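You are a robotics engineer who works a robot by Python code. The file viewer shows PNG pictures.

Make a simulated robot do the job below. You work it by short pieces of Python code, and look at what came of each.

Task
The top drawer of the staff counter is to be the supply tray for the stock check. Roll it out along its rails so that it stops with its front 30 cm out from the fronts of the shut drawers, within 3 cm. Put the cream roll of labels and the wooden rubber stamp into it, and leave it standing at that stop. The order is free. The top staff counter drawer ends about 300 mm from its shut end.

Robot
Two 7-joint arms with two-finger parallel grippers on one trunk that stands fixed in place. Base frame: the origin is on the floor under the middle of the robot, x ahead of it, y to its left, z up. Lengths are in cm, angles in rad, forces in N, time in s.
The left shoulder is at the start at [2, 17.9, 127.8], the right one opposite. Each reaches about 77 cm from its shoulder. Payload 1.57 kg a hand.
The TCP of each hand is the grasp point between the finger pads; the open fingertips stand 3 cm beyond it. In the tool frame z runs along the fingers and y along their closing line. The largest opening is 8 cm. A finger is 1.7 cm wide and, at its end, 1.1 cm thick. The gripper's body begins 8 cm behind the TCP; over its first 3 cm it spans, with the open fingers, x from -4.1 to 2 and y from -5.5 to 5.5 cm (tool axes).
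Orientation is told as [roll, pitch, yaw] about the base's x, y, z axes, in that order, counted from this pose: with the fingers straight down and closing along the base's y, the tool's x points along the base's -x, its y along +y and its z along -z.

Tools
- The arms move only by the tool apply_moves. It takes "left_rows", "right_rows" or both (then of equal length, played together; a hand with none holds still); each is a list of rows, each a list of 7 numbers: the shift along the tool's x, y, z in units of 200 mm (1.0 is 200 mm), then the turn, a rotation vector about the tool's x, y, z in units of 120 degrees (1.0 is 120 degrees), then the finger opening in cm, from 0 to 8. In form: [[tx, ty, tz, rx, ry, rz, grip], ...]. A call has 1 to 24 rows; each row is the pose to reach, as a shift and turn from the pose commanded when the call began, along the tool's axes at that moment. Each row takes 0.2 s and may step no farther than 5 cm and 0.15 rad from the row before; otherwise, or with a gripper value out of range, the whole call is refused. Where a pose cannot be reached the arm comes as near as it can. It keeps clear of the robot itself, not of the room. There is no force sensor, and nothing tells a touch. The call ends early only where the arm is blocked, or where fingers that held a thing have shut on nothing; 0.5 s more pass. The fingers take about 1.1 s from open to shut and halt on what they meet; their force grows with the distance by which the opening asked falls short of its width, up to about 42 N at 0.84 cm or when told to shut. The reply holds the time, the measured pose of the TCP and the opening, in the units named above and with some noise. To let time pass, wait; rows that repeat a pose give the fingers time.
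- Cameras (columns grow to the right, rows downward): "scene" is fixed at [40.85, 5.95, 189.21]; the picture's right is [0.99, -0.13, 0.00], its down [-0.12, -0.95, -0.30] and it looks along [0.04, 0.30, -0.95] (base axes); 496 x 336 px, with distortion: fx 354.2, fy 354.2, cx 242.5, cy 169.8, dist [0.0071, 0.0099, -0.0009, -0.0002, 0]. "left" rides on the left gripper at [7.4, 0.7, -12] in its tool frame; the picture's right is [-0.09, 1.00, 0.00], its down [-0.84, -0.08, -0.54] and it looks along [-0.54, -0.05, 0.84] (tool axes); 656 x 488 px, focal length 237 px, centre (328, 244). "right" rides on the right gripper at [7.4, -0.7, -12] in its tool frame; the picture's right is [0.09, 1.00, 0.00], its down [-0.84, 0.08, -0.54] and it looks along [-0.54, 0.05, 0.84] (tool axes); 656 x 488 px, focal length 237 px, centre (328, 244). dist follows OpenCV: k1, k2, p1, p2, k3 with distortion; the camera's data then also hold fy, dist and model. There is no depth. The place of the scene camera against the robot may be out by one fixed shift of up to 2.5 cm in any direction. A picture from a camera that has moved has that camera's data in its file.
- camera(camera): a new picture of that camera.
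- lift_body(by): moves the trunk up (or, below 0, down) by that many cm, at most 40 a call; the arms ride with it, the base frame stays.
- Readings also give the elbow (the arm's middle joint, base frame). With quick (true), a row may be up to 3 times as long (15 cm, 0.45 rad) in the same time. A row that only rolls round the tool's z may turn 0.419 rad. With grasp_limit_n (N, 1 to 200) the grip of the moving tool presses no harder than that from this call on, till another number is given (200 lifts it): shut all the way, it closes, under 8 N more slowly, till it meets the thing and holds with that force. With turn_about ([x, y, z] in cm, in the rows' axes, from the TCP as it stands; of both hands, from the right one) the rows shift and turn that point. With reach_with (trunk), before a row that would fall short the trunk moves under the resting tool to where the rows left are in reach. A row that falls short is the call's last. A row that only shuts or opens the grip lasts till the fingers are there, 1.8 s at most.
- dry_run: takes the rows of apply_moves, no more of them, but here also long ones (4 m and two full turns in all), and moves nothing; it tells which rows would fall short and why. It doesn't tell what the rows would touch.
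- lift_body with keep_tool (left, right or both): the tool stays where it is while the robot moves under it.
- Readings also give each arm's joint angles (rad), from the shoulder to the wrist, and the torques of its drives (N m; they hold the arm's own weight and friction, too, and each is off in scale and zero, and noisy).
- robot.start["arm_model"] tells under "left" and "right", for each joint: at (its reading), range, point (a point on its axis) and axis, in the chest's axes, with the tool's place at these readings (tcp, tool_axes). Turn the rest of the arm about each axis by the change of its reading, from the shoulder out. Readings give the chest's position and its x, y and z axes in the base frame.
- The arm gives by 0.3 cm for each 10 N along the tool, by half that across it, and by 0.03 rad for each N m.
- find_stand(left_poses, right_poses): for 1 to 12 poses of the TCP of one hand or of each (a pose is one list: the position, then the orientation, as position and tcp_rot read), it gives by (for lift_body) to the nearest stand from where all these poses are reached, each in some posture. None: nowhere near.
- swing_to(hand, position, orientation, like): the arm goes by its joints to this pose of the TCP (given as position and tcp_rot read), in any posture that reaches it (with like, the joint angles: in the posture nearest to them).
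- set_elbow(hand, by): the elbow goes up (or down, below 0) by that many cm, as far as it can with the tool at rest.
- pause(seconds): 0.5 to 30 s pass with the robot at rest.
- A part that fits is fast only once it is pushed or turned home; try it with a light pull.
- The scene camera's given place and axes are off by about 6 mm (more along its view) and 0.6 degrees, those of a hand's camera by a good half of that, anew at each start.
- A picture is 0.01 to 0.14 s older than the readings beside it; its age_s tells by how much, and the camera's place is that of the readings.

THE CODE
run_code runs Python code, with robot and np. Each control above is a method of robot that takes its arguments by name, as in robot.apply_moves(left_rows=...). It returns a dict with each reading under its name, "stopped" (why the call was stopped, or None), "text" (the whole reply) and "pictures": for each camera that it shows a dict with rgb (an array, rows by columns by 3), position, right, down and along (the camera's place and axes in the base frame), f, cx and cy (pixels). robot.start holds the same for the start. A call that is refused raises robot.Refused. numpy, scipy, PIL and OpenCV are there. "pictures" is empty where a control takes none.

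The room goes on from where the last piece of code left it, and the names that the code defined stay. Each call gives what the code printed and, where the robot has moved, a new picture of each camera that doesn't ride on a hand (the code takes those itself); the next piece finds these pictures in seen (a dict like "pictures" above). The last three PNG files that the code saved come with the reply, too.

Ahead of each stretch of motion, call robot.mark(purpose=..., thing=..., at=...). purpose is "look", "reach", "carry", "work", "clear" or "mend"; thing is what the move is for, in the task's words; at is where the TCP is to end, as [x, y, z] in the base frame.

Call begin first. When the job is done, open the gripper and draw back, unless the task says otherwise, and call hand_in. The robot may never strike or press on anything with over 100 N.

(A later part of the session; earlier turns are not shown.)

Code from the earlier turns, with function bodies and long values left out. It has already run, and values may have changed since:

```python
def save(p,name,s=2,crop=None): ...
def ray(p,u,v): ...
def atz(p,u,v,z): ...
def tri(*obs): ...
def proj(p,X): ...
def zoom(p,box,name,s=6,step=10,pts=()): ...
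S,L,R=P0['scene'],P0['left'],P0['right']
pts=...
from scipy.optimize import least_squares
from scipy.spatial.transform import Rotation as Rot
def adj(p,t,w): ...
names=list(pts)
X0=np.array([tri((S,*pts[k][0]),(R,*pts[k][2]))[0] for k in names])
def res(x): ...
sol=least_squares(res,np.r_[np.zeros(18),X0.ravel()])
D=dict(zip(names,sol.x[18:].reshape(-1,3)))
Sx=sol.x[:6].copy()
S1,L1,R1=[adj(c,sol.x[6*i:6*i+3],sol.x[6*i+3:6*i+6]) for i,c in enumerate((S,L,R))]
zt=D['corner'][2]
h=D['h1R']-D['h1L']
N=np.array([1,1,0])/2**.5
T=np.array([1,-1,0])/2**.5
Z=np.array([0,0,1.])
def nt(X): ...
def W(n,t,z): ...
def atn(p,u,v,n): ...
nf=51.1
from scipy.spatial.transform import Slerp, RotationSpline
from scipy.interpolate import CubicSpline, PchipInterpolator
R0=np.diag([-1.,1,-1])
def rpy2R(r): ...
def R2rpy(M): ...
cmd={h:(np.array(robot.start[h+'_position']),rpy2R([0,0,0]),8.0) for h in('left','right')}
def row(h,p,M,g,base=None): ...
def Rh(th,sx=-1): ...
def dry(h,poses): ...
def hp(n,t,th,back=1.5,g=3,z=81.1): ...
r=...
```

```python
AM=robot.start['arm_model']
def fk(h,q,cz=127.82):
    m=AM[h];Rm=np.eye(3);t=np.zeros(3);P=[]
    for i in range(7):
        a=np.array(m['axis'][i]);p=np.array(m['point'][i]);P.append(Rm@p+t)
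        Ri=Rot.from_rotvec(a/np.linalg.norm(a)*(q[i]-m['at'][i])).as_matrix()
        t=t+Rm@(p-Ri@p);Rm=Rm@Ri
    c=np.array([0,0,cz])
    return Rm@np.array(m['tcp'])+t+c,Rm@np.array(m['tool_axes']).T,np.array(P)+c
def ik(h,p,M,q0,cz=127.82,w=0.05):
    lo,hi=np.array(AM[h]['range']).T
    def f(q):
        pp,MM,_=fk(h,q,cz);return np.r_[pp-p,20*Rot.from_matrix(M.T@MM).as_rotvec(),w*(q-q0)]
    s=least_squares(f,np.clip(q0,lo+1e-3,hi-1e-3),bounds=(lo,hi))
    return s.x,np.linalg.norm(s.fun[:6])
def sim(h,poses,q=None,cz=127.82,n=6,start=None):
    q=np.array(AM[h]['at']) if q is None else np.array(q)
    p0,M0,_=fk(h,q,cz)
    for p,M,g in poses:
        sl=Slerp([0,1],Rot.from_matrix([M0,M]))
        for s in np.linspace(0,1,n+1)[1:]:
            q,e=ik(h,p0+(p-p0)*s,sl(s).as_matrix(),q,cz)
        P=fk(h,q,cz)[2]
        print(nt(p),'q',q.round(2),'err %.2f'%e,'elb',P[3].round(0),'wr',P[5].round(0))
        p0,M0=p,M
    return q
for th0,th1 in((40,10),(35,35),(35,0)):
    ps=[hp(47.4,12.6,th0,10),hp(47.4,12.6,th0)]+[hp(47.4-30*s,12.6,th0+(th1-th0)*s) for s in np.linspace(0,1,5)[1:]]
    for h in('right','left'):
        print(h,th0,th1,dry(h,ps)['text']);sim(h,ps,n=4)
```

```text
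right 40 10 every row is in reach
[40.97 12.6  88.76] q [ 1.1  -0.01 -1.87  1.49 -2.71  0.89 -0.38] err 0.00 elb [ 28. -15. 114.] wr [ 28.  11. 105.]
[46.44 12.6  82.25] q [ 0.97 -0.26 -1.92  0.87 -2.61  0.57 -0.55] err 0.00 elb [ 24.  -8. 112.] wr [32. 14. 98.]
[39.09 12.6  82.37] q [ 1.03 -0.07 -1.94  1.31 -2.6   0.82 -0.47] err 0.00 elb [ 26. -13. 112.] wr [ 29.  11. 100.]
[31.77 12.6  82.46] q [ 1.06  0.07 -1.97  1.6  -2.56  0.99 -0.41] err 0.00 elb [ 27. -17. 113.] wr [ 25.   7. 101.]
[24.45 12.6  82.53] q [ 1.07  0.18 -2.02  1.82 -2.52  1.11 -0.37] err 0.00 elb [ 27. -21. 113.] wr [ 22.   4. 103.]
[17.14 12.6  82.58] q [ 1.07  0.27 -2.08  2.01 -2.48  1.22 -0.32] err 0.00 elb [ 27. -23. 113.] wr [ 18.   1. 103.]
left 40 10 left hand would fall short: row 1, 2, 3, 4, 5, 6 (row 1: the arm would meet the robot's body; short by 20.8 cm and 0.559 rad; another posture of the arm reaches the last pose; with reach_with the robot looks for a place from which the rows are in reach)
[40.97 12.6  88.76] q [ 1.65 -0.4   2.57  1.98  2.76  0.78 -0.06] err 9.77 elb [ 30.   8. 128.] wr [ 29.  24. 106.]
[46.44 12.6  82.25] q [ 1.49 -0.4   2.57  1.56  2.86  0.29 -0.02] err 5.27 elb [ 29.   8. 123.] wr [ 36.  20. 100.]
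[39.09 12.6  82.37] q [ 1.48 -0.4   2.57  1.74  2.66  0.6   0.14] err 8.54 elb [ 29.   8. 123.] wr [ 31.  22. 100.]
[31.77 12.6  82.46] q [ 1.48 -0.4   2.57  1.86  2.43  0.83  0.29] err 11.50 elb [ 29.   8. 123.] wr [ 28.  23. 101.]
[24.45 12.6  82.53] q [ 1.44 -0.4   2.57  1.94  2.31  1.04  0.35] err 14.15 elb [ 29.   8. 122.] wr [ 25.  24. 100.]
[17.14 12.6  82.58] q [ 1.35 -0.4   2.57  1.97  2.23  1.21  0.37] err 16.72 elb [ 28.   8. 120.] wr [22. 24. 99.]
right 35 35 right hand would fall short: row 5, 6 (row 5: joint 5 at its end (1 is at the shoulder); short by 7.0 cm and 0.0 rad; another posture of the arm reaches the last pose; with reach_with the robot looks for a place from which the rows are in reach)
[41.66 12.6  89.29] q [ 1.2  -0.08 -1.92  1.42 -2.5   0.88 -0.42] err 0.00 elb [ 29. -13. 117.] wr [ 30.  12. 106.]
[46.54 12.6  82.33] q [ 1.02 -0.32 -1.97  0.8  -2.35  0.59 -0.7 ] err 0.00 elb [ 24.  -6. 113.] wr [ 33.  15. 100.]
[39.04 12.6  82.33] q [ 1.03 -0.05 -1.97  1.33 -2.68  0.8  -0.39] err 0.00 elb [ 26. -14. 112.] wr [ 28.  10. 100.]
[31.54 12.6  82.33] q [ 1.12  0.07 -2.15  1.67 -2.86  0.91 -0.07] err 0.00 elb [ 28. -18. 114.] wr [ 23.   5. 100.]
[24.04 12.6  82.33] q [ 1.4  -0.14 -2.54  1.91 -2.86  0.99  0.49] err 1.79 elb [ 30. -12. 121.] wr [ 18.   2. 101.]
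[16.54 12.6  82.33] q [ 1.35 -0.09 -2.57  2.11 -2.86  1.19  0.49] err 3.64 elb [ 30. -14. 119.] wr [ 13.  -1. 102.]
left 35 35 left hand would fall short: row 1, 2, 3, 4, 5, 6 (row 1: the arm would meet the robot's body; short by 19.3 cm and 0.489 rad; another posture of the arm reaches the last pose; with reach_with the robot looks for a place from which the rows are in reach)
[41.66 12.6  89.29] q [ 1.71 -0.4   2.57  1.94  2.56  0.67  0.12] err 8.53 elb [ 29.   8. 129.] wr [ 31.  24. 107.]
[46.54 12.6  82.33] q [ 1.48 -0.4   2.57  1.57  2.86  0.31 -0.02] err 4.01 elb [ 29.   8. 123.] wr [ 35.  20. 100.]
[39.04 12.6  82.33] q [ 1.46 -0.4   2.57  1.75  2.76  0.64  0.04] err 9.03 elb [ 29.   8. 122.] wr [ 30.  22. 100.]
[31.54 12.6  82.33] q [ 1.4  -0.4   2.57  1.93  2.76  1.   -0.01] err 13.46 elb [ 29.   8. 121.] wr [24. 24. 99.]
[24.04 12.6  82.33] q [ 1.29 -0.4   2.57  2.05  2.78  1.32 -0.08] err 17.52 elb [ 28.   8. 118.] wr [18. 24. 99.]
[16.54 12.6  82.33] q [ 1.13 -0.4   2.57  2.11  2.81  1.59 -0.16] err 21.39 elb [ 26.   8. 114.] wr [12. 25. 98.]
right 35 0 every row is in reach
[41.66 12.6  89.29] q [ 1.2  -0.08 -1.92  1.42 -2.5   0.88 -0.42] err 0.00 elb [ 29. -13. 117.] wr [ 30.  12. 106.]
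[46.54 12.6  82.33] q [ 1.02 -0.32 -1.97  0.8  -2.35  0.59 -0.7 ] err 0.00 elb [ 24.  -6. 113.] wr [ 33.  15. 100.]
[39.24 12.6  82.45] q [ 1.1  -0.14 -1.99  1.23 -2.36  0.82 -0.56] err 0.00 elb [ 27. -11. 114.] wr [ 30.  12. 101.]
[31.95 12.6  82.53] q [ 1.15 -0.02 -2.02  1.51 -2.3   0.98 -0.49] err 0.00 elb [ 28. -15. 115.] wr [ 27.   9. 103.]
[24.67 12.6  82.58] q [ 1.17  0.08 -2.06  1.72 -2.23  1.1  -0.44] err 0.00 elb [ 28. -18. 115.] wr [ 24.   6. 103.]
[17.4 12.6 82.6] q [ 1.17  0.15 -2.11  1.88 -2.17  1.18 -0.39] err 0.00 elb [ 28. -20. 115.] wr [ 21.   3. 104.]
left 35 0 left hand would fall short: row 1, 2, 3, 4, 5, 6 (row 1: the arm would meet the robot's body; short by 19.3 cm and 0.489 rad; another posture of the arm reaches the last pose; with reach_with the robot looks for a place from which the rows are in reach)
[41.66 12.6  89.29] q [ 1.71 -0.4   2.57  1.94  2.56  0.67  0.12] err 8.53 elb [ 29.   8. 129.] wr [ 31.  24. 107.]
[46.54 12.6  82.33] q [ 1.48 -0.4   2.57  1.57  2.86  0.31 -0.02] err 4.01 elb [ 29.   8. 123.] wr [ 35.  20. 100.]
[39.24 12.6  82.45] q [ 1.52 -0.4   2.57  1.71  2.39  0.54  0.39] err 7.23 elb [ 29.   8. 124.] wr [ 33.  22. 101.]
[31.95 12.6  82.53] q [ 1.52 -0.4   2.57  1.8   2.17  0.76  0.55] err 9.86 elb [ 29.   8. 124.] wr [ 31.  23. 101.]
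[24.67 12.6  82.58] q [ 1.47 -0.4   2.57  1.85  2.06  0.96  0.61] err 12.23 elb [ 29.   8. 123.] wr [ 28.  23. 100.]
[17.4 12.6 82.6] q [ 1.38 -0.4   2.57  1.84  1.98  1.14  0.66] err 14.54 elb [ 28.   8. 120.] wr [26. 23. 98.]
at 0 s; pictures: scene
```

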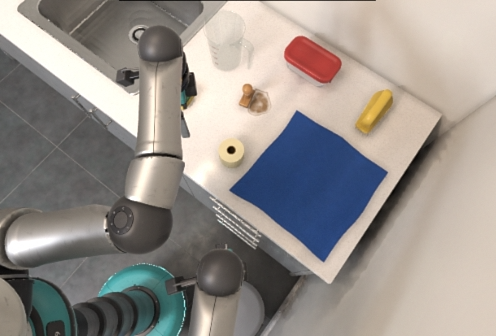

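```python
last={}
def path(h,wps,vmax=3.6,wmax=0.11,nmin=3,gfun=None,base=None):
    """smooth rows through waypoints (p,M,g)"""
    al=[base or cmd[h]]+list(wps)
    Pp=np.array([w[0] for w in al]);Rs=Rot.from_matrix([w[1] for w in al]);G=np.array([w[2] for w in al],float)
    seg=[max(np.linalg.norm(Pp[i+1]-Pp[i])/vmax,(Rs[i].inv()*Rs[i+1]).magnitude()/wmax,1e-3) for i in range(len(al)-1)]
    s=np.r_[0,np.cumsum(seg)]
    fp=PchipInterpolator(s,Pp@np.c_[N,T,Z]) ;fr=Slerp(s,Rs)
    n=max(nmin,int(np.ceil(s[-1]+1.5)))
    v=np.minimum(1,np.minimum(np.arange(n)+.7,n-.3-np.arange(n))/2.4);u=np.cumsum(v)/v.sum()*s[-1];u=np.minimum(u,s[-1])
    return [(np.c_[N,T,Z]@fp(x),fr(x).as_matrix(),float(np.interp(x,s,G))) for x in u]
def chk(h,poses,base=None):
    pr=base or cmd[h];a=b=0
    for q in poses:
        a=max(a,np.linalg.norm(q[0]-pr[0]));b=max(b,Rot.from_matrix(pr[1].T@q[1]).magnitude());pr=q
    return len(poses),round(a,2),round(b,3)
def go(left=None,right=None,**kw):
    global last
    a={}
    for h,ps in(('left',left),('right',right)):
        if ps: a[h+'_rows']=[row(h,*q) for q in ps]
    r=robot.apply_moves(**a,**kw);last=r
    for h,ps in(('left',left),('right',right)):
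        if ps:
            cmd[h]=ps[-1]
            print(h,'err',(np.array(r[h+'_position'])-ps[-1][0]).round(2),'nt',nt(np.array(r[h+'_position'])))
    print(r['text'])
    return r
def cam(c): return robot.camera(camera=c)['pictures'][c]
ps=path('right',[(W(41.3,12.6,86.6),Rh(38),3.2)])
print(chk('right',ps));d=dry('right',ps);print(d['text'])
if 'every row is in reach' in d['text']:
    robot.mark(purpose='reach',thing='handle of the top drawer of the staff counter',at=[float(v) for v in hp(47.4,12.6,38)[0]])
    r=go(right=ps)
    R2=cam('right');save(R2,'r.png',2)
```

```text
(11, np.float64(3.42), 0.113)
every row is in reach
right err [ 0.03 -0.26 -0.01] nt [41.13 12.81 86.59]
clock: 2.9
left_position: [34.32, 41.89, 120.38]
left_tcp_rot: [-0.001, -0.001, 0.0]
left_gripper_width: 7.98
left_joint angles: [1.943, -0.182, 1.538, 1.635, 1.199, 1.644, 1.667]
left_joint torques: [11.18, -0.56, -5.08, -1.09, -0.05, -0.01, -0.1]
left_elbow: [28.8, 15.47, 138.33]
right_position: [38.14, 20.03, 86.59]
right_tcp_rot: [0.661, 0.002, -0.783]
right_gripper_width: 3.11
right_joint angles: [1.176, -0.077, -2.011, 1.4, -2.634, 0.796, -0.291]
right_joint torques: [8.24, -1.09, 4.94, 1.43, -0.53, -0.35, -0.01]
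right_elbow: [28.37, -13.18, 115.43]
right joints allow a turn about the tool's z of: [3.84, -3.491]
trunk travel left (down, up): [-33.1, 23.9]
chest position: [0.08, 0.03, 127.77]
chest axes: [[1.0, 0.0, 0.0], [0.0, 1.0, 0.0], [0.0, 0.0, 1.0]]
at 3 s; pictures: scene, r.png
```

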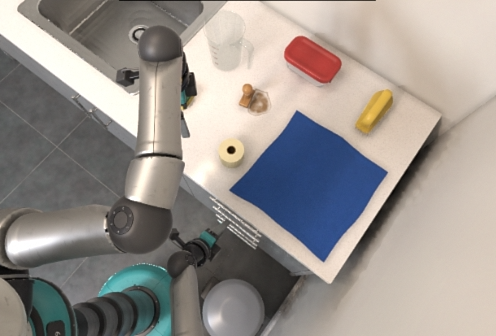

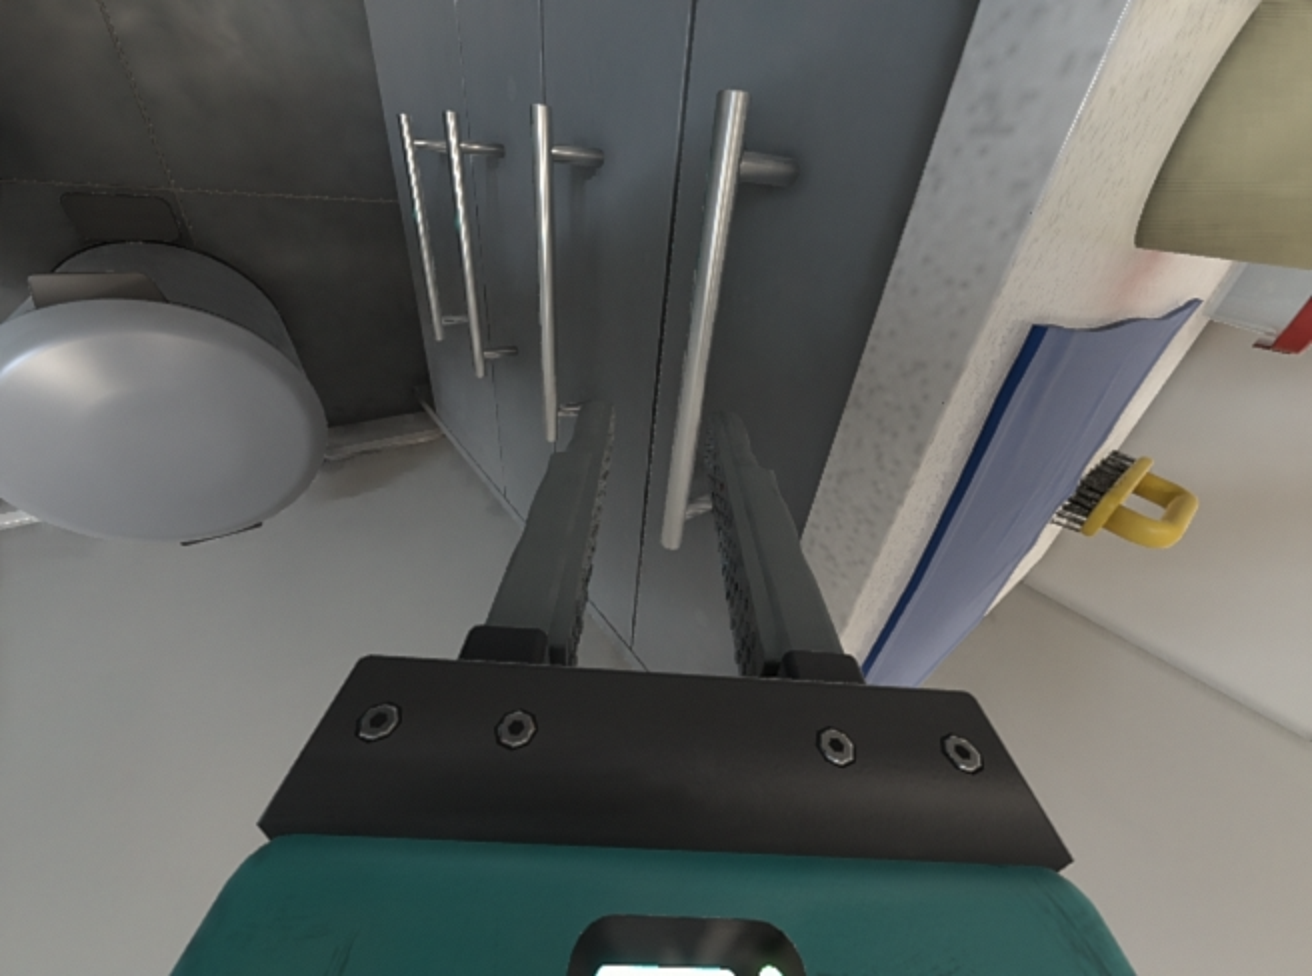

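```python
for k,uv in {'h1L':(366.5,45.5),'h1R':(334.7,272),'h2L':(270,52),'h2R':(275,219.5),'h3L':(224.5,55.5),'h3R':(240,187.5),'h4L':(201.5,57),'h4R':(219.5,169.5),'clothA':(517,162),'clothB':(600,150)}.items():
    X,e=tri((R,*pts[k][2]),(R2,*uv));print(k,proj(R2,D[k]).round(1),uv,nt(X),e,nt(D[k]))
print('post end',nt(atz(R2,393,85,81.1)))
print('edge low',[nt(atn(R2,*u,47.25)) for u in((489.5,0),(402,268))],'top',[nt(atn(R2,*u,47.25)) for u in((565,0),(422,318))])
r=robot.camera(camera='right');print(r.keys())
print(np.array([cam('right')['position'] for i in range(6)]))
zoom(R2,(300,20,460,290),'a.png',5,pts=[D['h1L'],D['h1R'],W(51.2,4.7,81.1)])
```

```text
h1L [365.7  44.5] (366.5, 45.5) [47.36  2.55 81.4 ] [0.15, 0.15] [47.47  2.59 81.1 ]
h1R [333.4 275.2] (334.7, 272) [47.37 22.22 81.05] [0.17, 0.17] [47.38 22.57 81.1 ]
h2L [266.6  52.2] (270, 52) [46.41  2.81 69.25] [0.04, 0.04] [47.46  2.57 66.47]
h2R [272.5 221.1] (275, 219.5) [47.25 22.09 67.07] [0.25, 0.25] [47.39 22.57 66.47]
h3L [221.1  56. ] (224.5, 55.5) [46.41  2.8  55.95] [0.16, 0.16] [47.47  2.59 51.83]
h3R [236.6 189.2] (240, 187.5) [47.19 21.86 53.18] [0.4, 0.4] [47.38 22.57 51.83]
h4L [197.7  57.8] (201.5, 57) [46.38  2.75 44.51] [0.33, 0.33] [47.46  2.58 39.19]
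h4R [215.6 170.6] (219.5, 169.5) [47.09 21.76 41.51] [0.52, 0.52] [47.38 22.57 39.19]
clothA [520.7 165.9] (517, 162) [50.87  7.81 91.58] [0.08, 0.08] [50.85  8.03 91.81]
clothB [596.7 151.8] (600, 150) [82.58  8.7  92.1 ] [0.05, 0.05] [82.94  8.95 91.9 ]
post end [51.08  4.53 81.1 ]
edge low [array([47.25,  1.46, 88.58]), array([47.25, 16.29, 88.64])] top [array([47.25,  1.81, 91.39]), array([47.25, 19.22, 91.46])]
dict_keys(['stopped', 'text', 'taken', 'pictures'])
[[27.24 19.58 95.82]
 [27.24 19.58 95.82]
 [27.24 19.58 95.82]
 [27.24 19.58 95.82]
 [27.24 19.58 95.82]
 [27.24 19.58 95.82]]
at 3 s; pictures: a.png
```

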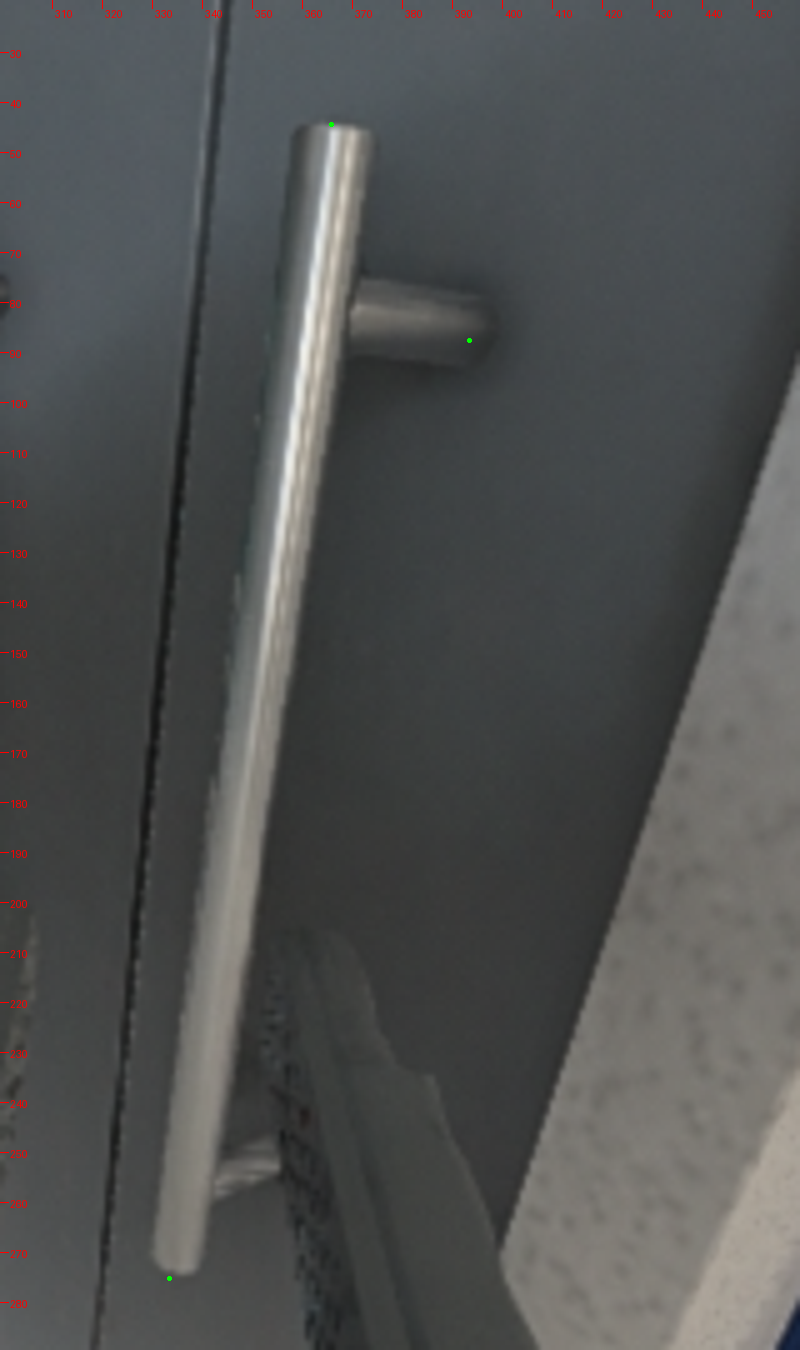

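```python
p,M,g=cmd['right'];cmd['right']=(p+np.array([0.06,-0.22,0]),M,g)
ps=path('right',[hp(47.4,12.6,38,4.5,3.2),hp(47.4,12.6,38,1.3,3.2)],vmax=2.0)
ps.append((ps[-1][0],ps[-1][1],0.0))
print(chk('right',ps));d=dry('right',ps);print(d['text'])
if 'every row is in reach' in d['text']:
    r=go(right=ps)
    R3=cam('right');save(R3,'r.png',2)
```

```text
(7, np.float64(1.76), 0.0)
every row is in reach
right err [ 0.04 -0.02  0.02] nt [46.61 12.64 82.14]
clock: 5.6
left_position: [34.32, 41.89, 120.38]
left_tcp_rot: [-0.001, -0.001, 0.0]
left_gripper_width: 7.98
left_joint angles: [1.943, -0.182, 1.538, 1.635, 1.199, 1.644, 1.667]
left_joint torques: [11.39, -1.0, -4.93, -1.44, -0.07, 0.0, -0.02]
left_elbow: [28.8, 15.47, 138.33]
right_position: [41.9, 24.02, 82.14]
right_tcp_rot: [0.663, 0.001, -0.784]
right_gripper_width: 1.16
right_joint angles: [1.047, -0.318, -2.058, 0.827, -2.433, 0.532, -0.538]
right_joint torques: [7.6, -2.58, 2.33, 1.01, -0.06, -0.21, -0.01]
right_elbow: [24.65, -6.41, 113.22]
right joints allow a turn about the tool's z of: [0.873, -2.618]
trunk travel left (down, up): [-33.1, 23.9]
chest position: [0.08, 0.03, 127.77]
chest axes: [[1.0, 0.0, 0.0], [0.0, 1.0, 0.0], [0.0, 0.0, 1.0]]
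at 6 s; pictures: scene, r.png
```

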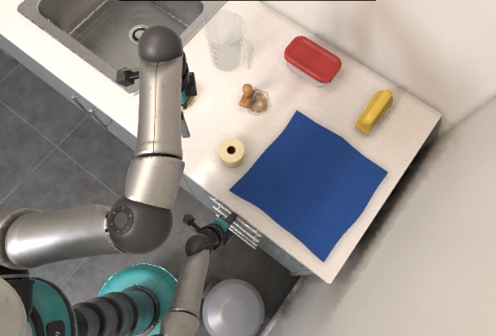

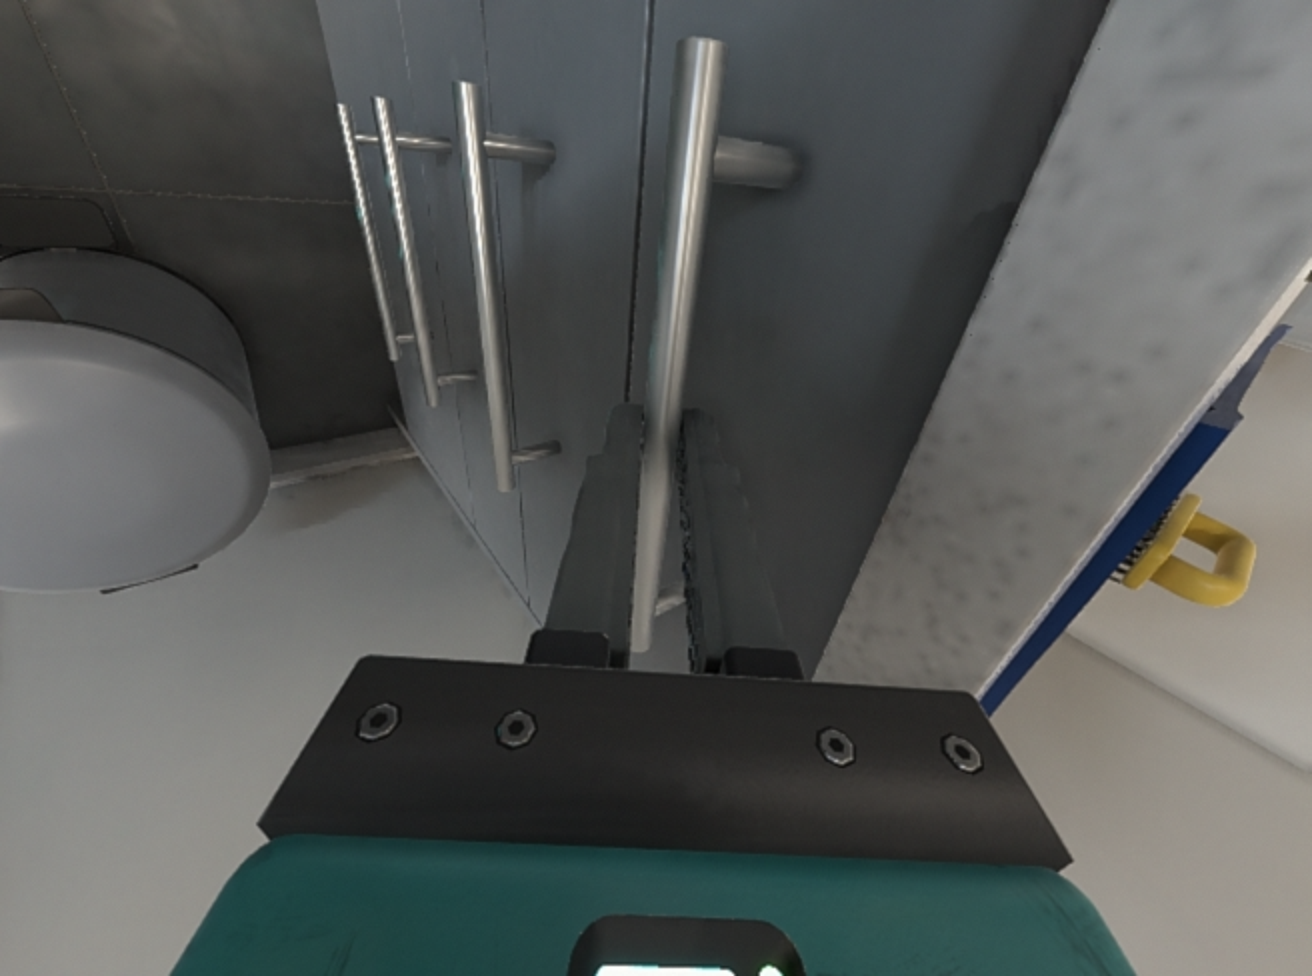

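```python
n=22
v=np.minimum(1,np.minimum(np.arange(n)+.7,n-.3-np.arange(n))/5);u=np.cumsum(v)/v.sum()
ps=[hp(47.4-30*s,12.6,38-28*s,1.3,0.0) for s in u]
print(chk('right',ps));d=dry('right',ps);print(d['text'])
if 'every row is in reach' in d['text']:
    robot.mark(purpose='work',thing='top drawer of the staff counter',at=[float(v) for v in ps[-1][0]])
    r=go(right=ps)
    R4=cam('right');save(R4,'r.png',2);L4=cam('left');save(L4,'l.png',2);S4=cam('scene');save(S4,'s.png',3)
```

```text
(22, np.float64(1.69), 0.028)
every row is in reach
right err [0.28 0.18 0.29] nt [17.49 12.67 82.67]
clock: 10.4
left_position: [34.33, 41.89, 120.37]
left_tcp_rot: [-0.001, -0.001, 0.0]
left_gripper_width: 7.98
left_joint angles: [1.941, -0.183, 1.539, 1.637, 1.201, 1.642, 1.667]
left_joint torques: [11.03, -0.9, -5.18, -1.44, -0.02, 0.01, 0.01]
left_elbow: [28.94, 15.31, 138.38]
right_position: [21.33, 3.41, 82.67]
right_tcp_rot: [0.193, -0.004, -0.788]
right_gripper_width: 1.16
right_joint angles: [1.192, 0.194, -2.203, 2.011, -2.468, 1.126, -0.183]
right_joint torques: [3.61, -0.22, 0.45, 2.92, 1.59, -0.19, -0.01]
right_elbow: [28.26, -21.67, 115.42]
right joints allow a turn about the tool's z of: [4.014, -3.142]
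trunk travel left (down, up): [-33.1, 23.9]
chest position: [-0.06, 0.01, 127.8]
chest axes: [[1.0, 0.0, -0.0001], [0.0, 1.0, -0.0001], [0.0001, 0.0001, 1.0]]
at 10 s; pictures: scene, r.png, l.png, s.png
```

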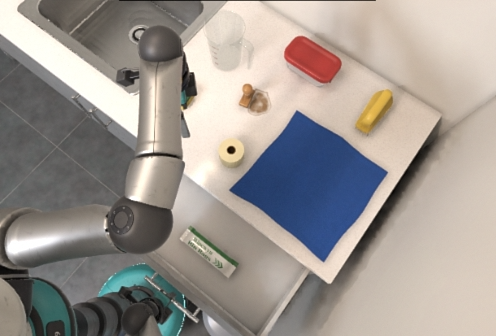

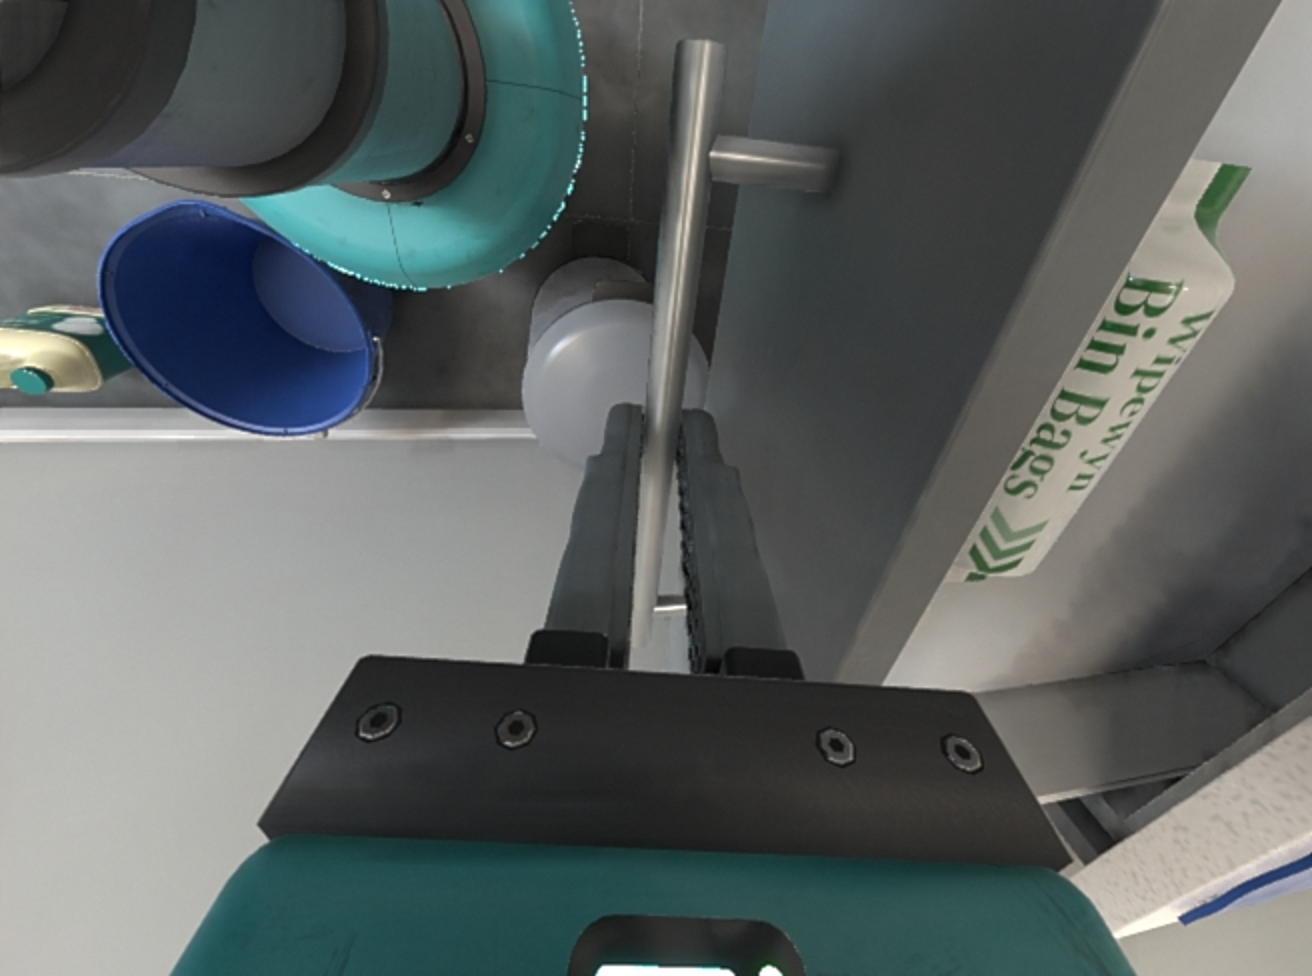

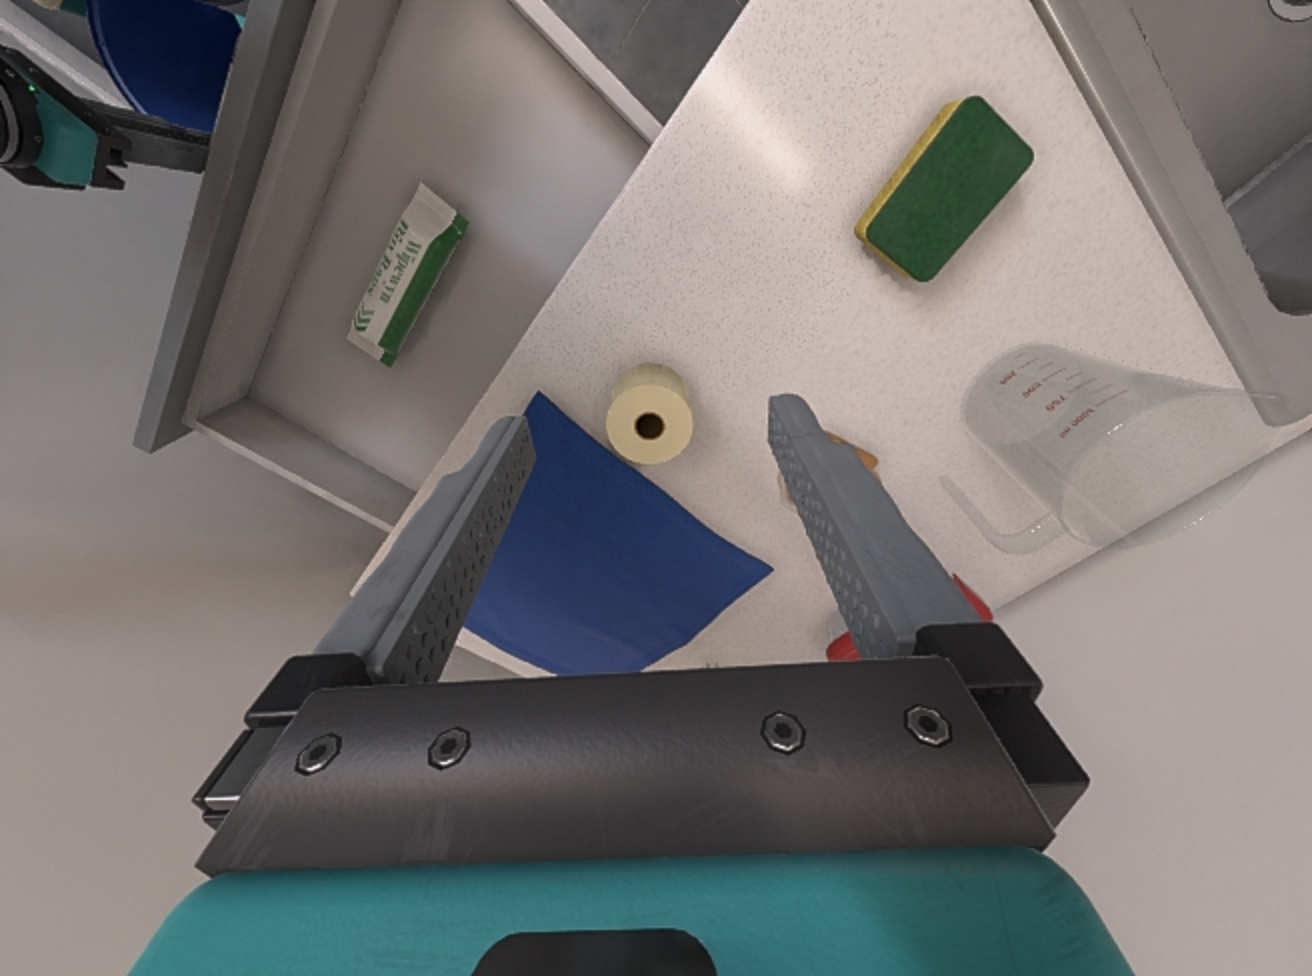

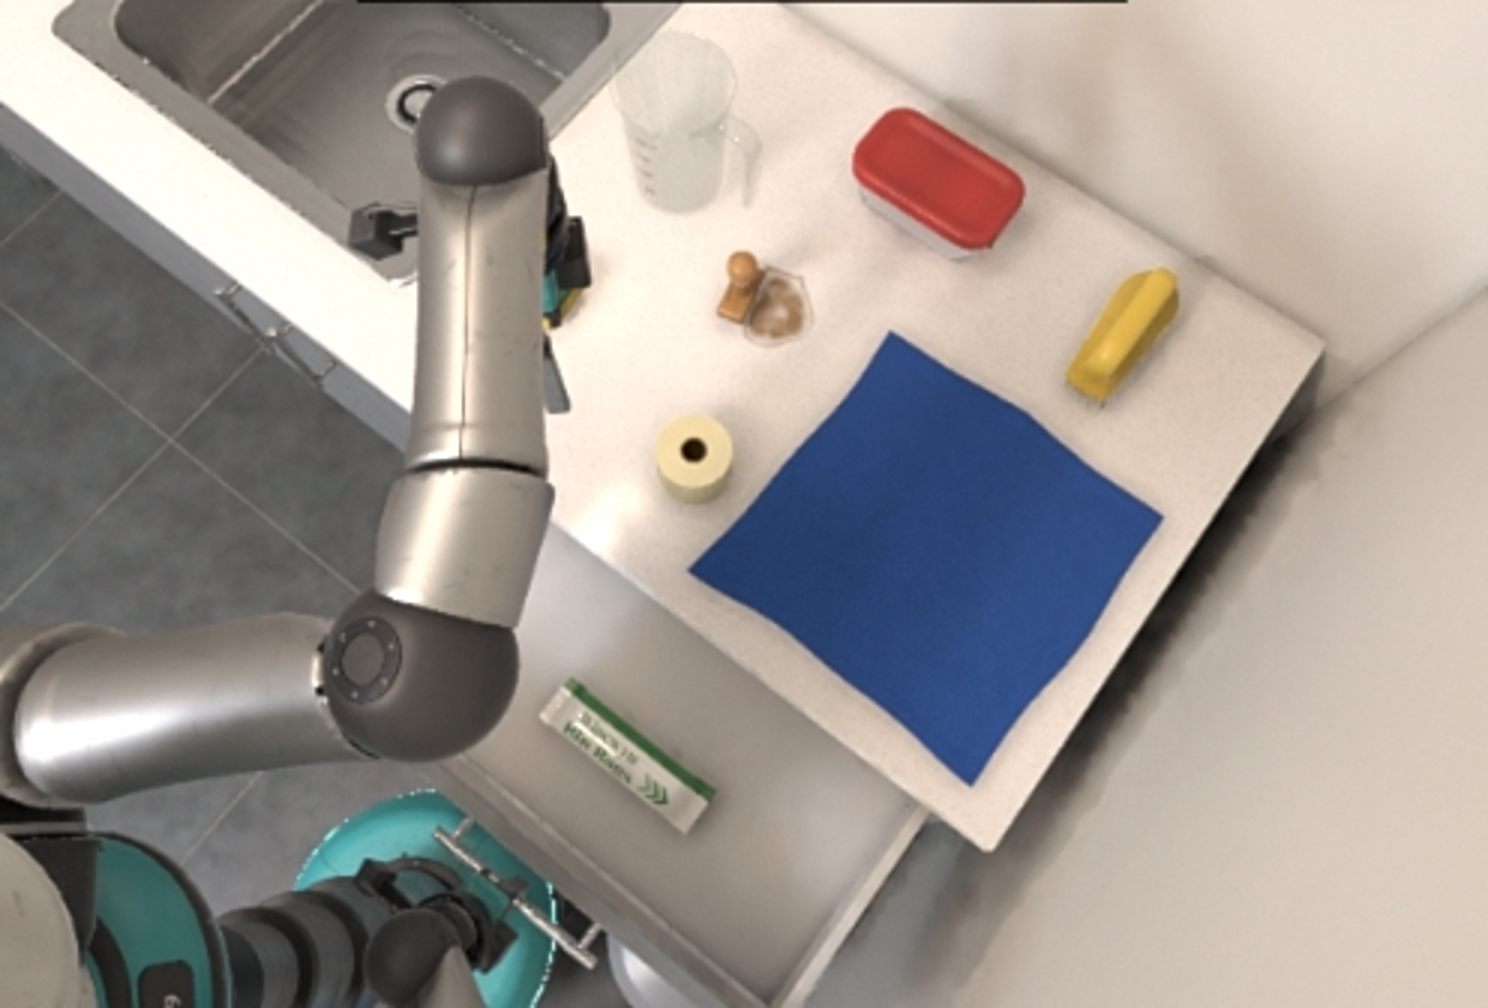

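```python
S4a=adj(S4,Sx[:3],Sx[3:])
print('handle now',nt(atz(S4a,144.5,276.5,81.1)),nt(atz(S4a,197.5,321,81.1)))
print('pack',[ (nt(x[0]),x[1]) for x in (tri((S4a,179.3,238.5),(L4,210,91)),tri((S4a,190.3,225.8),(L4,234,110.5),(R4,626,84)),tri((S4a,239,264),(L4,194,183)),tri((S4a,228.5,278),(L4,173,168.5)))])
for z in(75,76,77): print(z,'floor corner',nt(atz(L4,123,198,z)),nt(atz(L4,199,0,z)),nt(atz(L4,208,244,z)),'R',nt(atz(R4,604,329,z)),nt(atz(R4,490,347,z)))
print('front top corner',nt(atn(L4,67,220,21.5)),nt(atn(L4,123,0,21.5)))
for z in(84,85,86): print(z,'side top',nt(atz(L4,255,0,z)),nt(atz(L4,325,73,z)),nt(atz(L4,331,63,z)),'right',nt(atz(L4,99,209,z)),nt(atz(S4a,258,335,z)),nt(atz(S4a,306,269,z)))
def Rg(yaw,tilt=0,tdir=0):
    a=np.radians(tdir);ax=np.array([np.sin(a),-np.cos(a),0])
    return Rot.from_rotvec(ax*np.radians(tilt)).as_matrix()@rpy2R([0,0,np.radians(yaw)])
print(Rg(0,20,45)[:,2])
roll=np.array([43.5,40.28,96.75]);knob=np.array([50.68,58.35,97.25])
for yaw,tilt in((0,0),(30,0),(45,0),(45,15)):
    M=Rg(yaw,tilt,yaw)
    ps=[(roll+7*Z,M,8),(roll-1*Z,M,8),(roll+4*Z,M,8),(W(37,-6,100),M,8),(W(37,-6,80.5),M,8),(W(37,-6,100),M,8)]
    print('roll',yaw,tilt,dry('left',ps)['text'])
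sim('left',ps,n=4)
for yaw,tilt in((58,15),(58,25),(58,32)):
    M=Rg(yaw,tilt,yaw)
    ps=[(knob+5*Z,M,8),(knob,M,8),(knob+4*Z,M,8),(W(37,-3,101),M,8),(W(37,-3,82),M,8)]
    print('stamp',yaw,tilt,dry('left',ps)['text'])
```

```text
handle now [17.71  2.75 81.1 ] [17.83 22.51 81.1 ]
pack [(array([31.99,  3.25, 79.29]), [0.08, 0.08]), (array([37.02,  3.24, 79.65]), [0.31, 0.11, 0.22]), (array([36.93, 22.21, 79.35]), [0.21, 0.21]), (array([31.93, 22.17, 79.08]), [0.17, 0.17])]
75 floor corner [23.36 40.19 75.  ] [23.37 -6.88 75.  ] [46.06 39.54 75.  ] R [79.77 40.91 75.  ] [52.11 41.64 75.  ]
76 floor corner [23.81 39.3  76.  ] [23.82 -6.96 76.  ] [46.11 38.66 76.  ] R [76.4  39.06 76.  ] [50.17 39.76 76.  ]
77 floor corner [24.25 38.41 77.  ] [24.26 -7.03 77.  ] [46.16 37.78 77.  ] R [73.03 37.21 77.  ] [48.23 37.87 77.  ]
front top corner [21.5  41.3  87.96] [21.5  -1.36 88.25]
84 side top [ 33.66 -12.74  84.  ] [ 47.   -12.57  84.  ] [ 46.91 -14.22  84.  ] right [24.01 38.32 84.  ] [25.44 37.74 84.  ] [47.44 38.37 84.  ]
85 side top [ 33.98 -12.7   85.  ] [ 47.04 -12.54  85.  ] [ 46.95 -14.15  85.  ] right [24.52 37.3  85.  ] [25.51 37.62 85.  ] [47.31 38.25 85.  ]
86 side top [ 34.29 -12.66  86.  ] [ 47.08 -12.5   86.  ] [ 46.99 -14.08  86.  ] right [25.04 36.28 86.  ] [25.59 37.51 86.  ] [47.17 38.13 86.  ]
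[ 0.24184476  0.24184476 -0.93969262]
roll 0 0 every row is in reach
roll 30 0 every row is in reach
roll 45 0 every row is in reach
roll 45 15 left hand would fall short: row 4, 5, 6 (row 4: joint 2, 4 at its end (1 is at the shoulder); short by 3.3 cm and 0.0 rad; the last pose is in reach with the trunk moved by 10.0 cm; with reach_with the robot looks for a place from which the rows are in reach)
[ 59.24   2.28 103.75] q [ 1.61 -0.32  1.75  1.65  1.69  1.18  2.56] err 0.00 elb [ 31.  11. 128.] wr [ 40.  36. 124.]
[59.24  2.28 95.75] q [ 1.47 -0.29  1.84  1.57  1.83  1.06  2.55] err 0.00 elb [ 30.  12. 124.] wr [ 40.  36. 116.]
[ 59.24   2.28 100.75] q [ 1.56 -0.31  1.78  1.63  1.75  1.13  2.55] err 0.00 elb [ 31.  12. 127.] wr [ 40.  36. 121.]
[ 37.  -6. 100.] q [ 2.17 -0.2   2.52  2.51  2.18  0.6   1.51] err 2.28 elb [ 27.  14. 142.] wr [ 21.  28. 120.]
[37.  -6.  80.5] q [ 1.35 -0.32  2.57  2.11  2.82  0.89  1.46] err 0.00 elb [ 29.  10. 119.] wr [ 18.  27. 101.]
[ 37.  -6. 100.] q [ 2.21 -0.14  2.57  2.51  2.24  0.53  1.41] err 2.28 elb [ 27.  15. 143.] wr [ 21.  28. 120.]
stamp 58 15 left hand would fall short: row 1, 2, 3, 4, 5 (row 1: joint 7 at its end (1 is at the shoulder); short by 4.5 cm and 0.175 rad; another posture of the arm reaches the last pose; with reach_with the robot looks for a place from which the rows are in reach)
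stamp 58 25 left hand would fall short: row 1, 2, 3, 4, 5 (row 1: joint 7 at its end (1 is at the shoulder); short by 2.1 cm and 0.07 rad; another posture of the arm reaches the last pose; with reach_with the robot looks for a place from which the rows are in reach)
stamp 58 32 left hand would fall short: row 1, 2, 3, 4, 5 (row 1: joint 7 at its end (1 is at the shoulder); short by 0.5 cm and 0.017 rad; another posture of the arm reaches the last pose; with reach_with the robot looks for a place from which the rows are in reach)
at 10 s; pictures: scene
```

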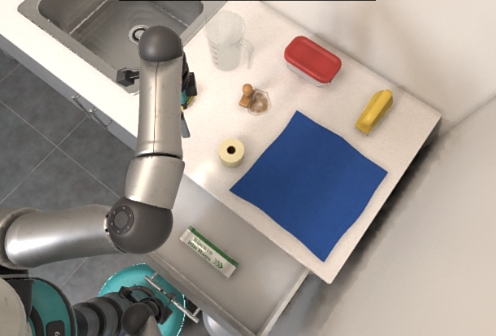

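```python
import itertools,time
def short(t): return 'OK' if 'every row' in t else t[28:150]
t0=time.time()
for yaw,yaw2,(n_,t_) in itertools.product((0,),(0,20,45),((32,-5),(34,-5.5))):
    M=Rg(yaw);M2=Rg(yaw2)
    ps=[(roll+7*Z,M,8),(roll-1*Z,M,8),(roll+3*Z,M,8),(W(41,t_,99),M2,8),(W(n_,t_,88),M2,8),(W(n_,t_,81),M2,8),(W(n_+1,t_,90),M2,8),(W(42,t_,99),M2,8)]
    print('roll',yaw,yaw2,n_,t_,short(dry('left',ps)['text']))
for yaw,tilt,td in itertools.product((0,20,40),(20,24,28),(30,40,55)):
    M=Rg(yaw,tilt,td);g=knob-1.2*M[:,2]
    ps=[(g-7*M[:,2],M,8),(g,M,8),(g+3*Z-N,M,8)]
    print('stamp',yaw,tilt,td,short(dry('left',ps)['text']))
print(time.time()-t0)
```

```text
roll 0 0 32 -5 OK
roll 0 0 34 -5.5 OK
roll 0 20 32 -5 OK
roll 0 20 34 -5.5 OK
roll 0 45 32 -5 OK
roll 0 45 34 -5.5 OK
stamp 0 20 30 row 2 (row 2: the arm is stretched; short by 0.5 cm and 0.0 rad; another posture of the arm reaches the last pose; with re
stamp 0 20 40 row 2 (row 2: the arm is stretched; short by 0.3 cm and 0.0 rad; another posture of the arm reaches the last pose; with re
stamp 0 20 55 row 2 (row 2: the arm is stretched; short by 0.9 cm and 0.0 rad; another posture of the arm reaches the last pose; with re
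stamp 0 24 30 OK
stamp 0 24 40 OK
stamp 0 24 55 OK
stamp 0 28 30 OK
stamp 0 28 40 OK
stamp 0 28 55 OK
stamp 20 20 30 row 2 (row 2: the arm is stretched; short by 0.5 cm and 0.0 rad; another posture of the arm reaches the last pose; with re
stamp 20 20 40 row 2 (row 2: the arm is stretched; short by 0.3 cm and 0.0 rad; another posture of the arm reaches the last pose; with re
stamp 20 20 55 row 2 (row 2: the arm is stretched; short by 0.9 cm and 0.0 rad; another posture of the arm reaches the last pose; with re
stamp 20 24 30 OK
stamp 20 24 40 OK
stamp 20 24 55 OK
stamp 20 28 30 OK
stamp 20 28 40 OK
stamp 20 28 55 OK
stamp 40 20 30 row 2 (row 2: joint 7 at its end (1 is at the shoulder); short by 0.4 cm and 0.0 rad; another posture of the arm reaches t
stamp 40 20 40 OK
stamp 40 20 55 row 2 (row 2: joint 7 at its end (1 is at the shoulder); short by 1.1 cm and 0.0 rad; another posture of the arm reaches t
stamp 40 24 30 OK
stamp 40 24 40 OK
stamp 40 24 55 OK
stamp 40 28 30 OK
stamp 40 28 40 OK
stamp 40 28 55 OK
6.6903252601623535
at 10 s; pictures: scene
```

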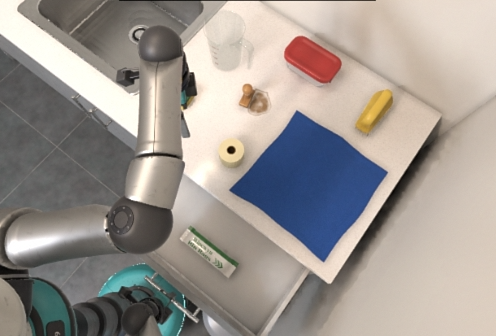

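```python
def Rz(d): return Rot.from_rotvec([0,0,np.radians(d)]).as_matrix()
for (yaw,tilt,td),dy,(n_,t_) in itertools.product(((30,24,30),(20,25,20)),(0,-25,-50,-75),((42,-6),(42,-1))):
    M=Rg(yaw,tilt,td);g=knob-1.2*M[:,2];M2=Rz(dy)@M;o=-1.2*M2[:,2]
    ps=[(g-7*M[:,2],M,8),(g,M,8),(g+3*Z-N,M,8),(W(n_,t_,100)+o,M2,8),(W(n_,t_,91)+o,M2,8),(W(n_,t_,82.4)+o,M2,8)]
    print('stamp',yaw,tilt,td,dy,n_,t_,short(dry('left',ps)['text']))
```

```text
stamp 30 24 30 0 42 -6 row 4 (row 4: joint 4 at its end (1 is at the shoulder); short by 2.2 cm and 0.0 rad; another posture of the arm reaches t
stamp 30 24 30 0 42 -1 row 4 (row 4: joint 4 at its end (1 is at the shoulder); short by 1.0 cm and 0.0 rad; another posture of the arm reaches t
stamp 30 24 30 -25 42 -6 row 4 (row 4: joint 4 at its end (1 is at the shoulder); short by 0.7 cm and 0.0 rad; another posture of the arm reaches t
stamp 30 24 30 -25 42 -1 OK
stamp 30 24 30 -50 42 -6 OK
stamp 30 24 30 -50 42 -1 OK
stamp 30 24 30 -75 42 -6 OK
stamp 30 24 30 -75 42 -1 OK
stamp 20 25 20 0 42 -6 row 4 (row 4: joint 4 at its end (1 is at the shoulder); short by 2.1 cm and 0.0 rad; another posture of the arm reaches t
stamp 20 25 20 0 42 -1 row 4 (row 4: joint 2, 4 at its end (1 is at the shoulder); short by 1.3 cm and 0.0 rad; another posture of the arm reache
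stamp 20 25 20 -25 42 -6 OK
stamp 20 25 20 -25 42 -1 OK
stamp 20 25 20 -50 42 -6 OK
stamp 20 25 20 -50 42 -1 OK
stamp 20 25 20 -75 42 -6 OK
stamp 20 25 20 -75 42 -1 OK
at 10 s; pictures: scene
```

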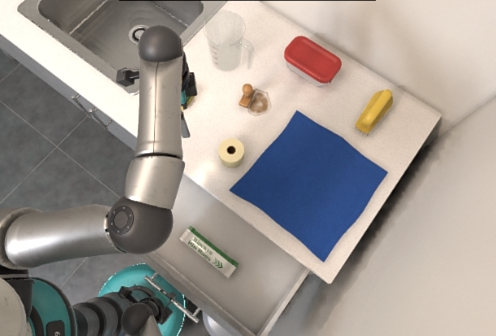

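```python
p,M,g=cmd['right']
o=(p,M,3.2)
ps=[o]+path('right',[(p-6*M[:,2],M,3.2),(np.array([25,-1,98.]),Rg(-25,4,45),5.5),(np.array([35,-6,106.]),Rg(10),8.0)],base=o,vmax=3.8,wmax=0.12)
print(chk('right',ps));d=dry('right',ps);print(d['text'])
for q in ps: print(nt(q[0]),round(q[2],1))
if 'every row is in reach' in d['text']:
    robot.mark(purpose='clear',thing='handle of the top drawer of the staff counter',at=[float(v) for v in ps[-1][0]])
    r=go(right=ps)
    R5=cam('right');save(R5,'r.png',2);L5=cam('left');save(L5,'l.png',2);S5=cam('scene');save(S5,'s.png',3)
```

```text
(13, np.float64(3.95), 0.117)
every row is in reach
[17.17 12.6  82.38] 3.2
[16.9  12.6  83.49] 3.2
[16.33 12.6  86.11] 3.2
[16.15 12.76 89.59] 3.5
[16.35 14.34 93.04] 4.2
[16.69 16.74 96.17] 5.0
[17.07 18.89 98.55] 5.6
[ 17.54  20.84 100.57] 6.1
[ 18.13  22.82 102.42] 6.6
[ 18.83  24.84 104.  ] 7.0
[ 19.62  26.9  105.23] 7.5
[ 20.24  28.38 105.83] 7.9
[ 20.51  28.99 106.  ] 8.0
right err [ 0.07 -0.05 -0.06] nt [ 20.52  29.08 105.94]
clock: 13.9
left_position: [34.32, 41.89, 120.38]
left_tcp_rot: [-0.001, -0.001, 0.0]
left_gripper_width: 7.98
left_joint angles: [1.941, -0.182, 1.538, 1.635, 1.199, 1.644, 1.667]
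left_joint torques: [11.33, -0.71, -4.57, -1.26, -0.05, 0.0, 0.01]
left_elbow: [29.38, 15.58, 138.13]
right_position: [35.07, -6.05, 105.94]
right_tcp_rot: [-0.002, 0.001, 0.176]
right_gripper_width: 7.85
right_joint angles: [1.857, 0.55, -1.932, 1.998, -1.431, 1.286, -1.932]
right_joint torques: [8.99, -0.32, 4.99, 0.03, 0.0, 0.01, 0.02]
right_elbow: [27.62, -30.89, 134.26]
right joints allow a turn about the tool's z of: [5.236, -1.047]
trunk travel left (down, up): [-33.1, 23.9]
chest position: [-0.09, -0.01, 127.77]
chest axes: [[1.0, 0.0, 0.0], [0.0, 1.0, -0.0001], [0.0, 0.0001, 1.0]]
at 14 s; pictures: scene, r.png, l.png, s.png
```

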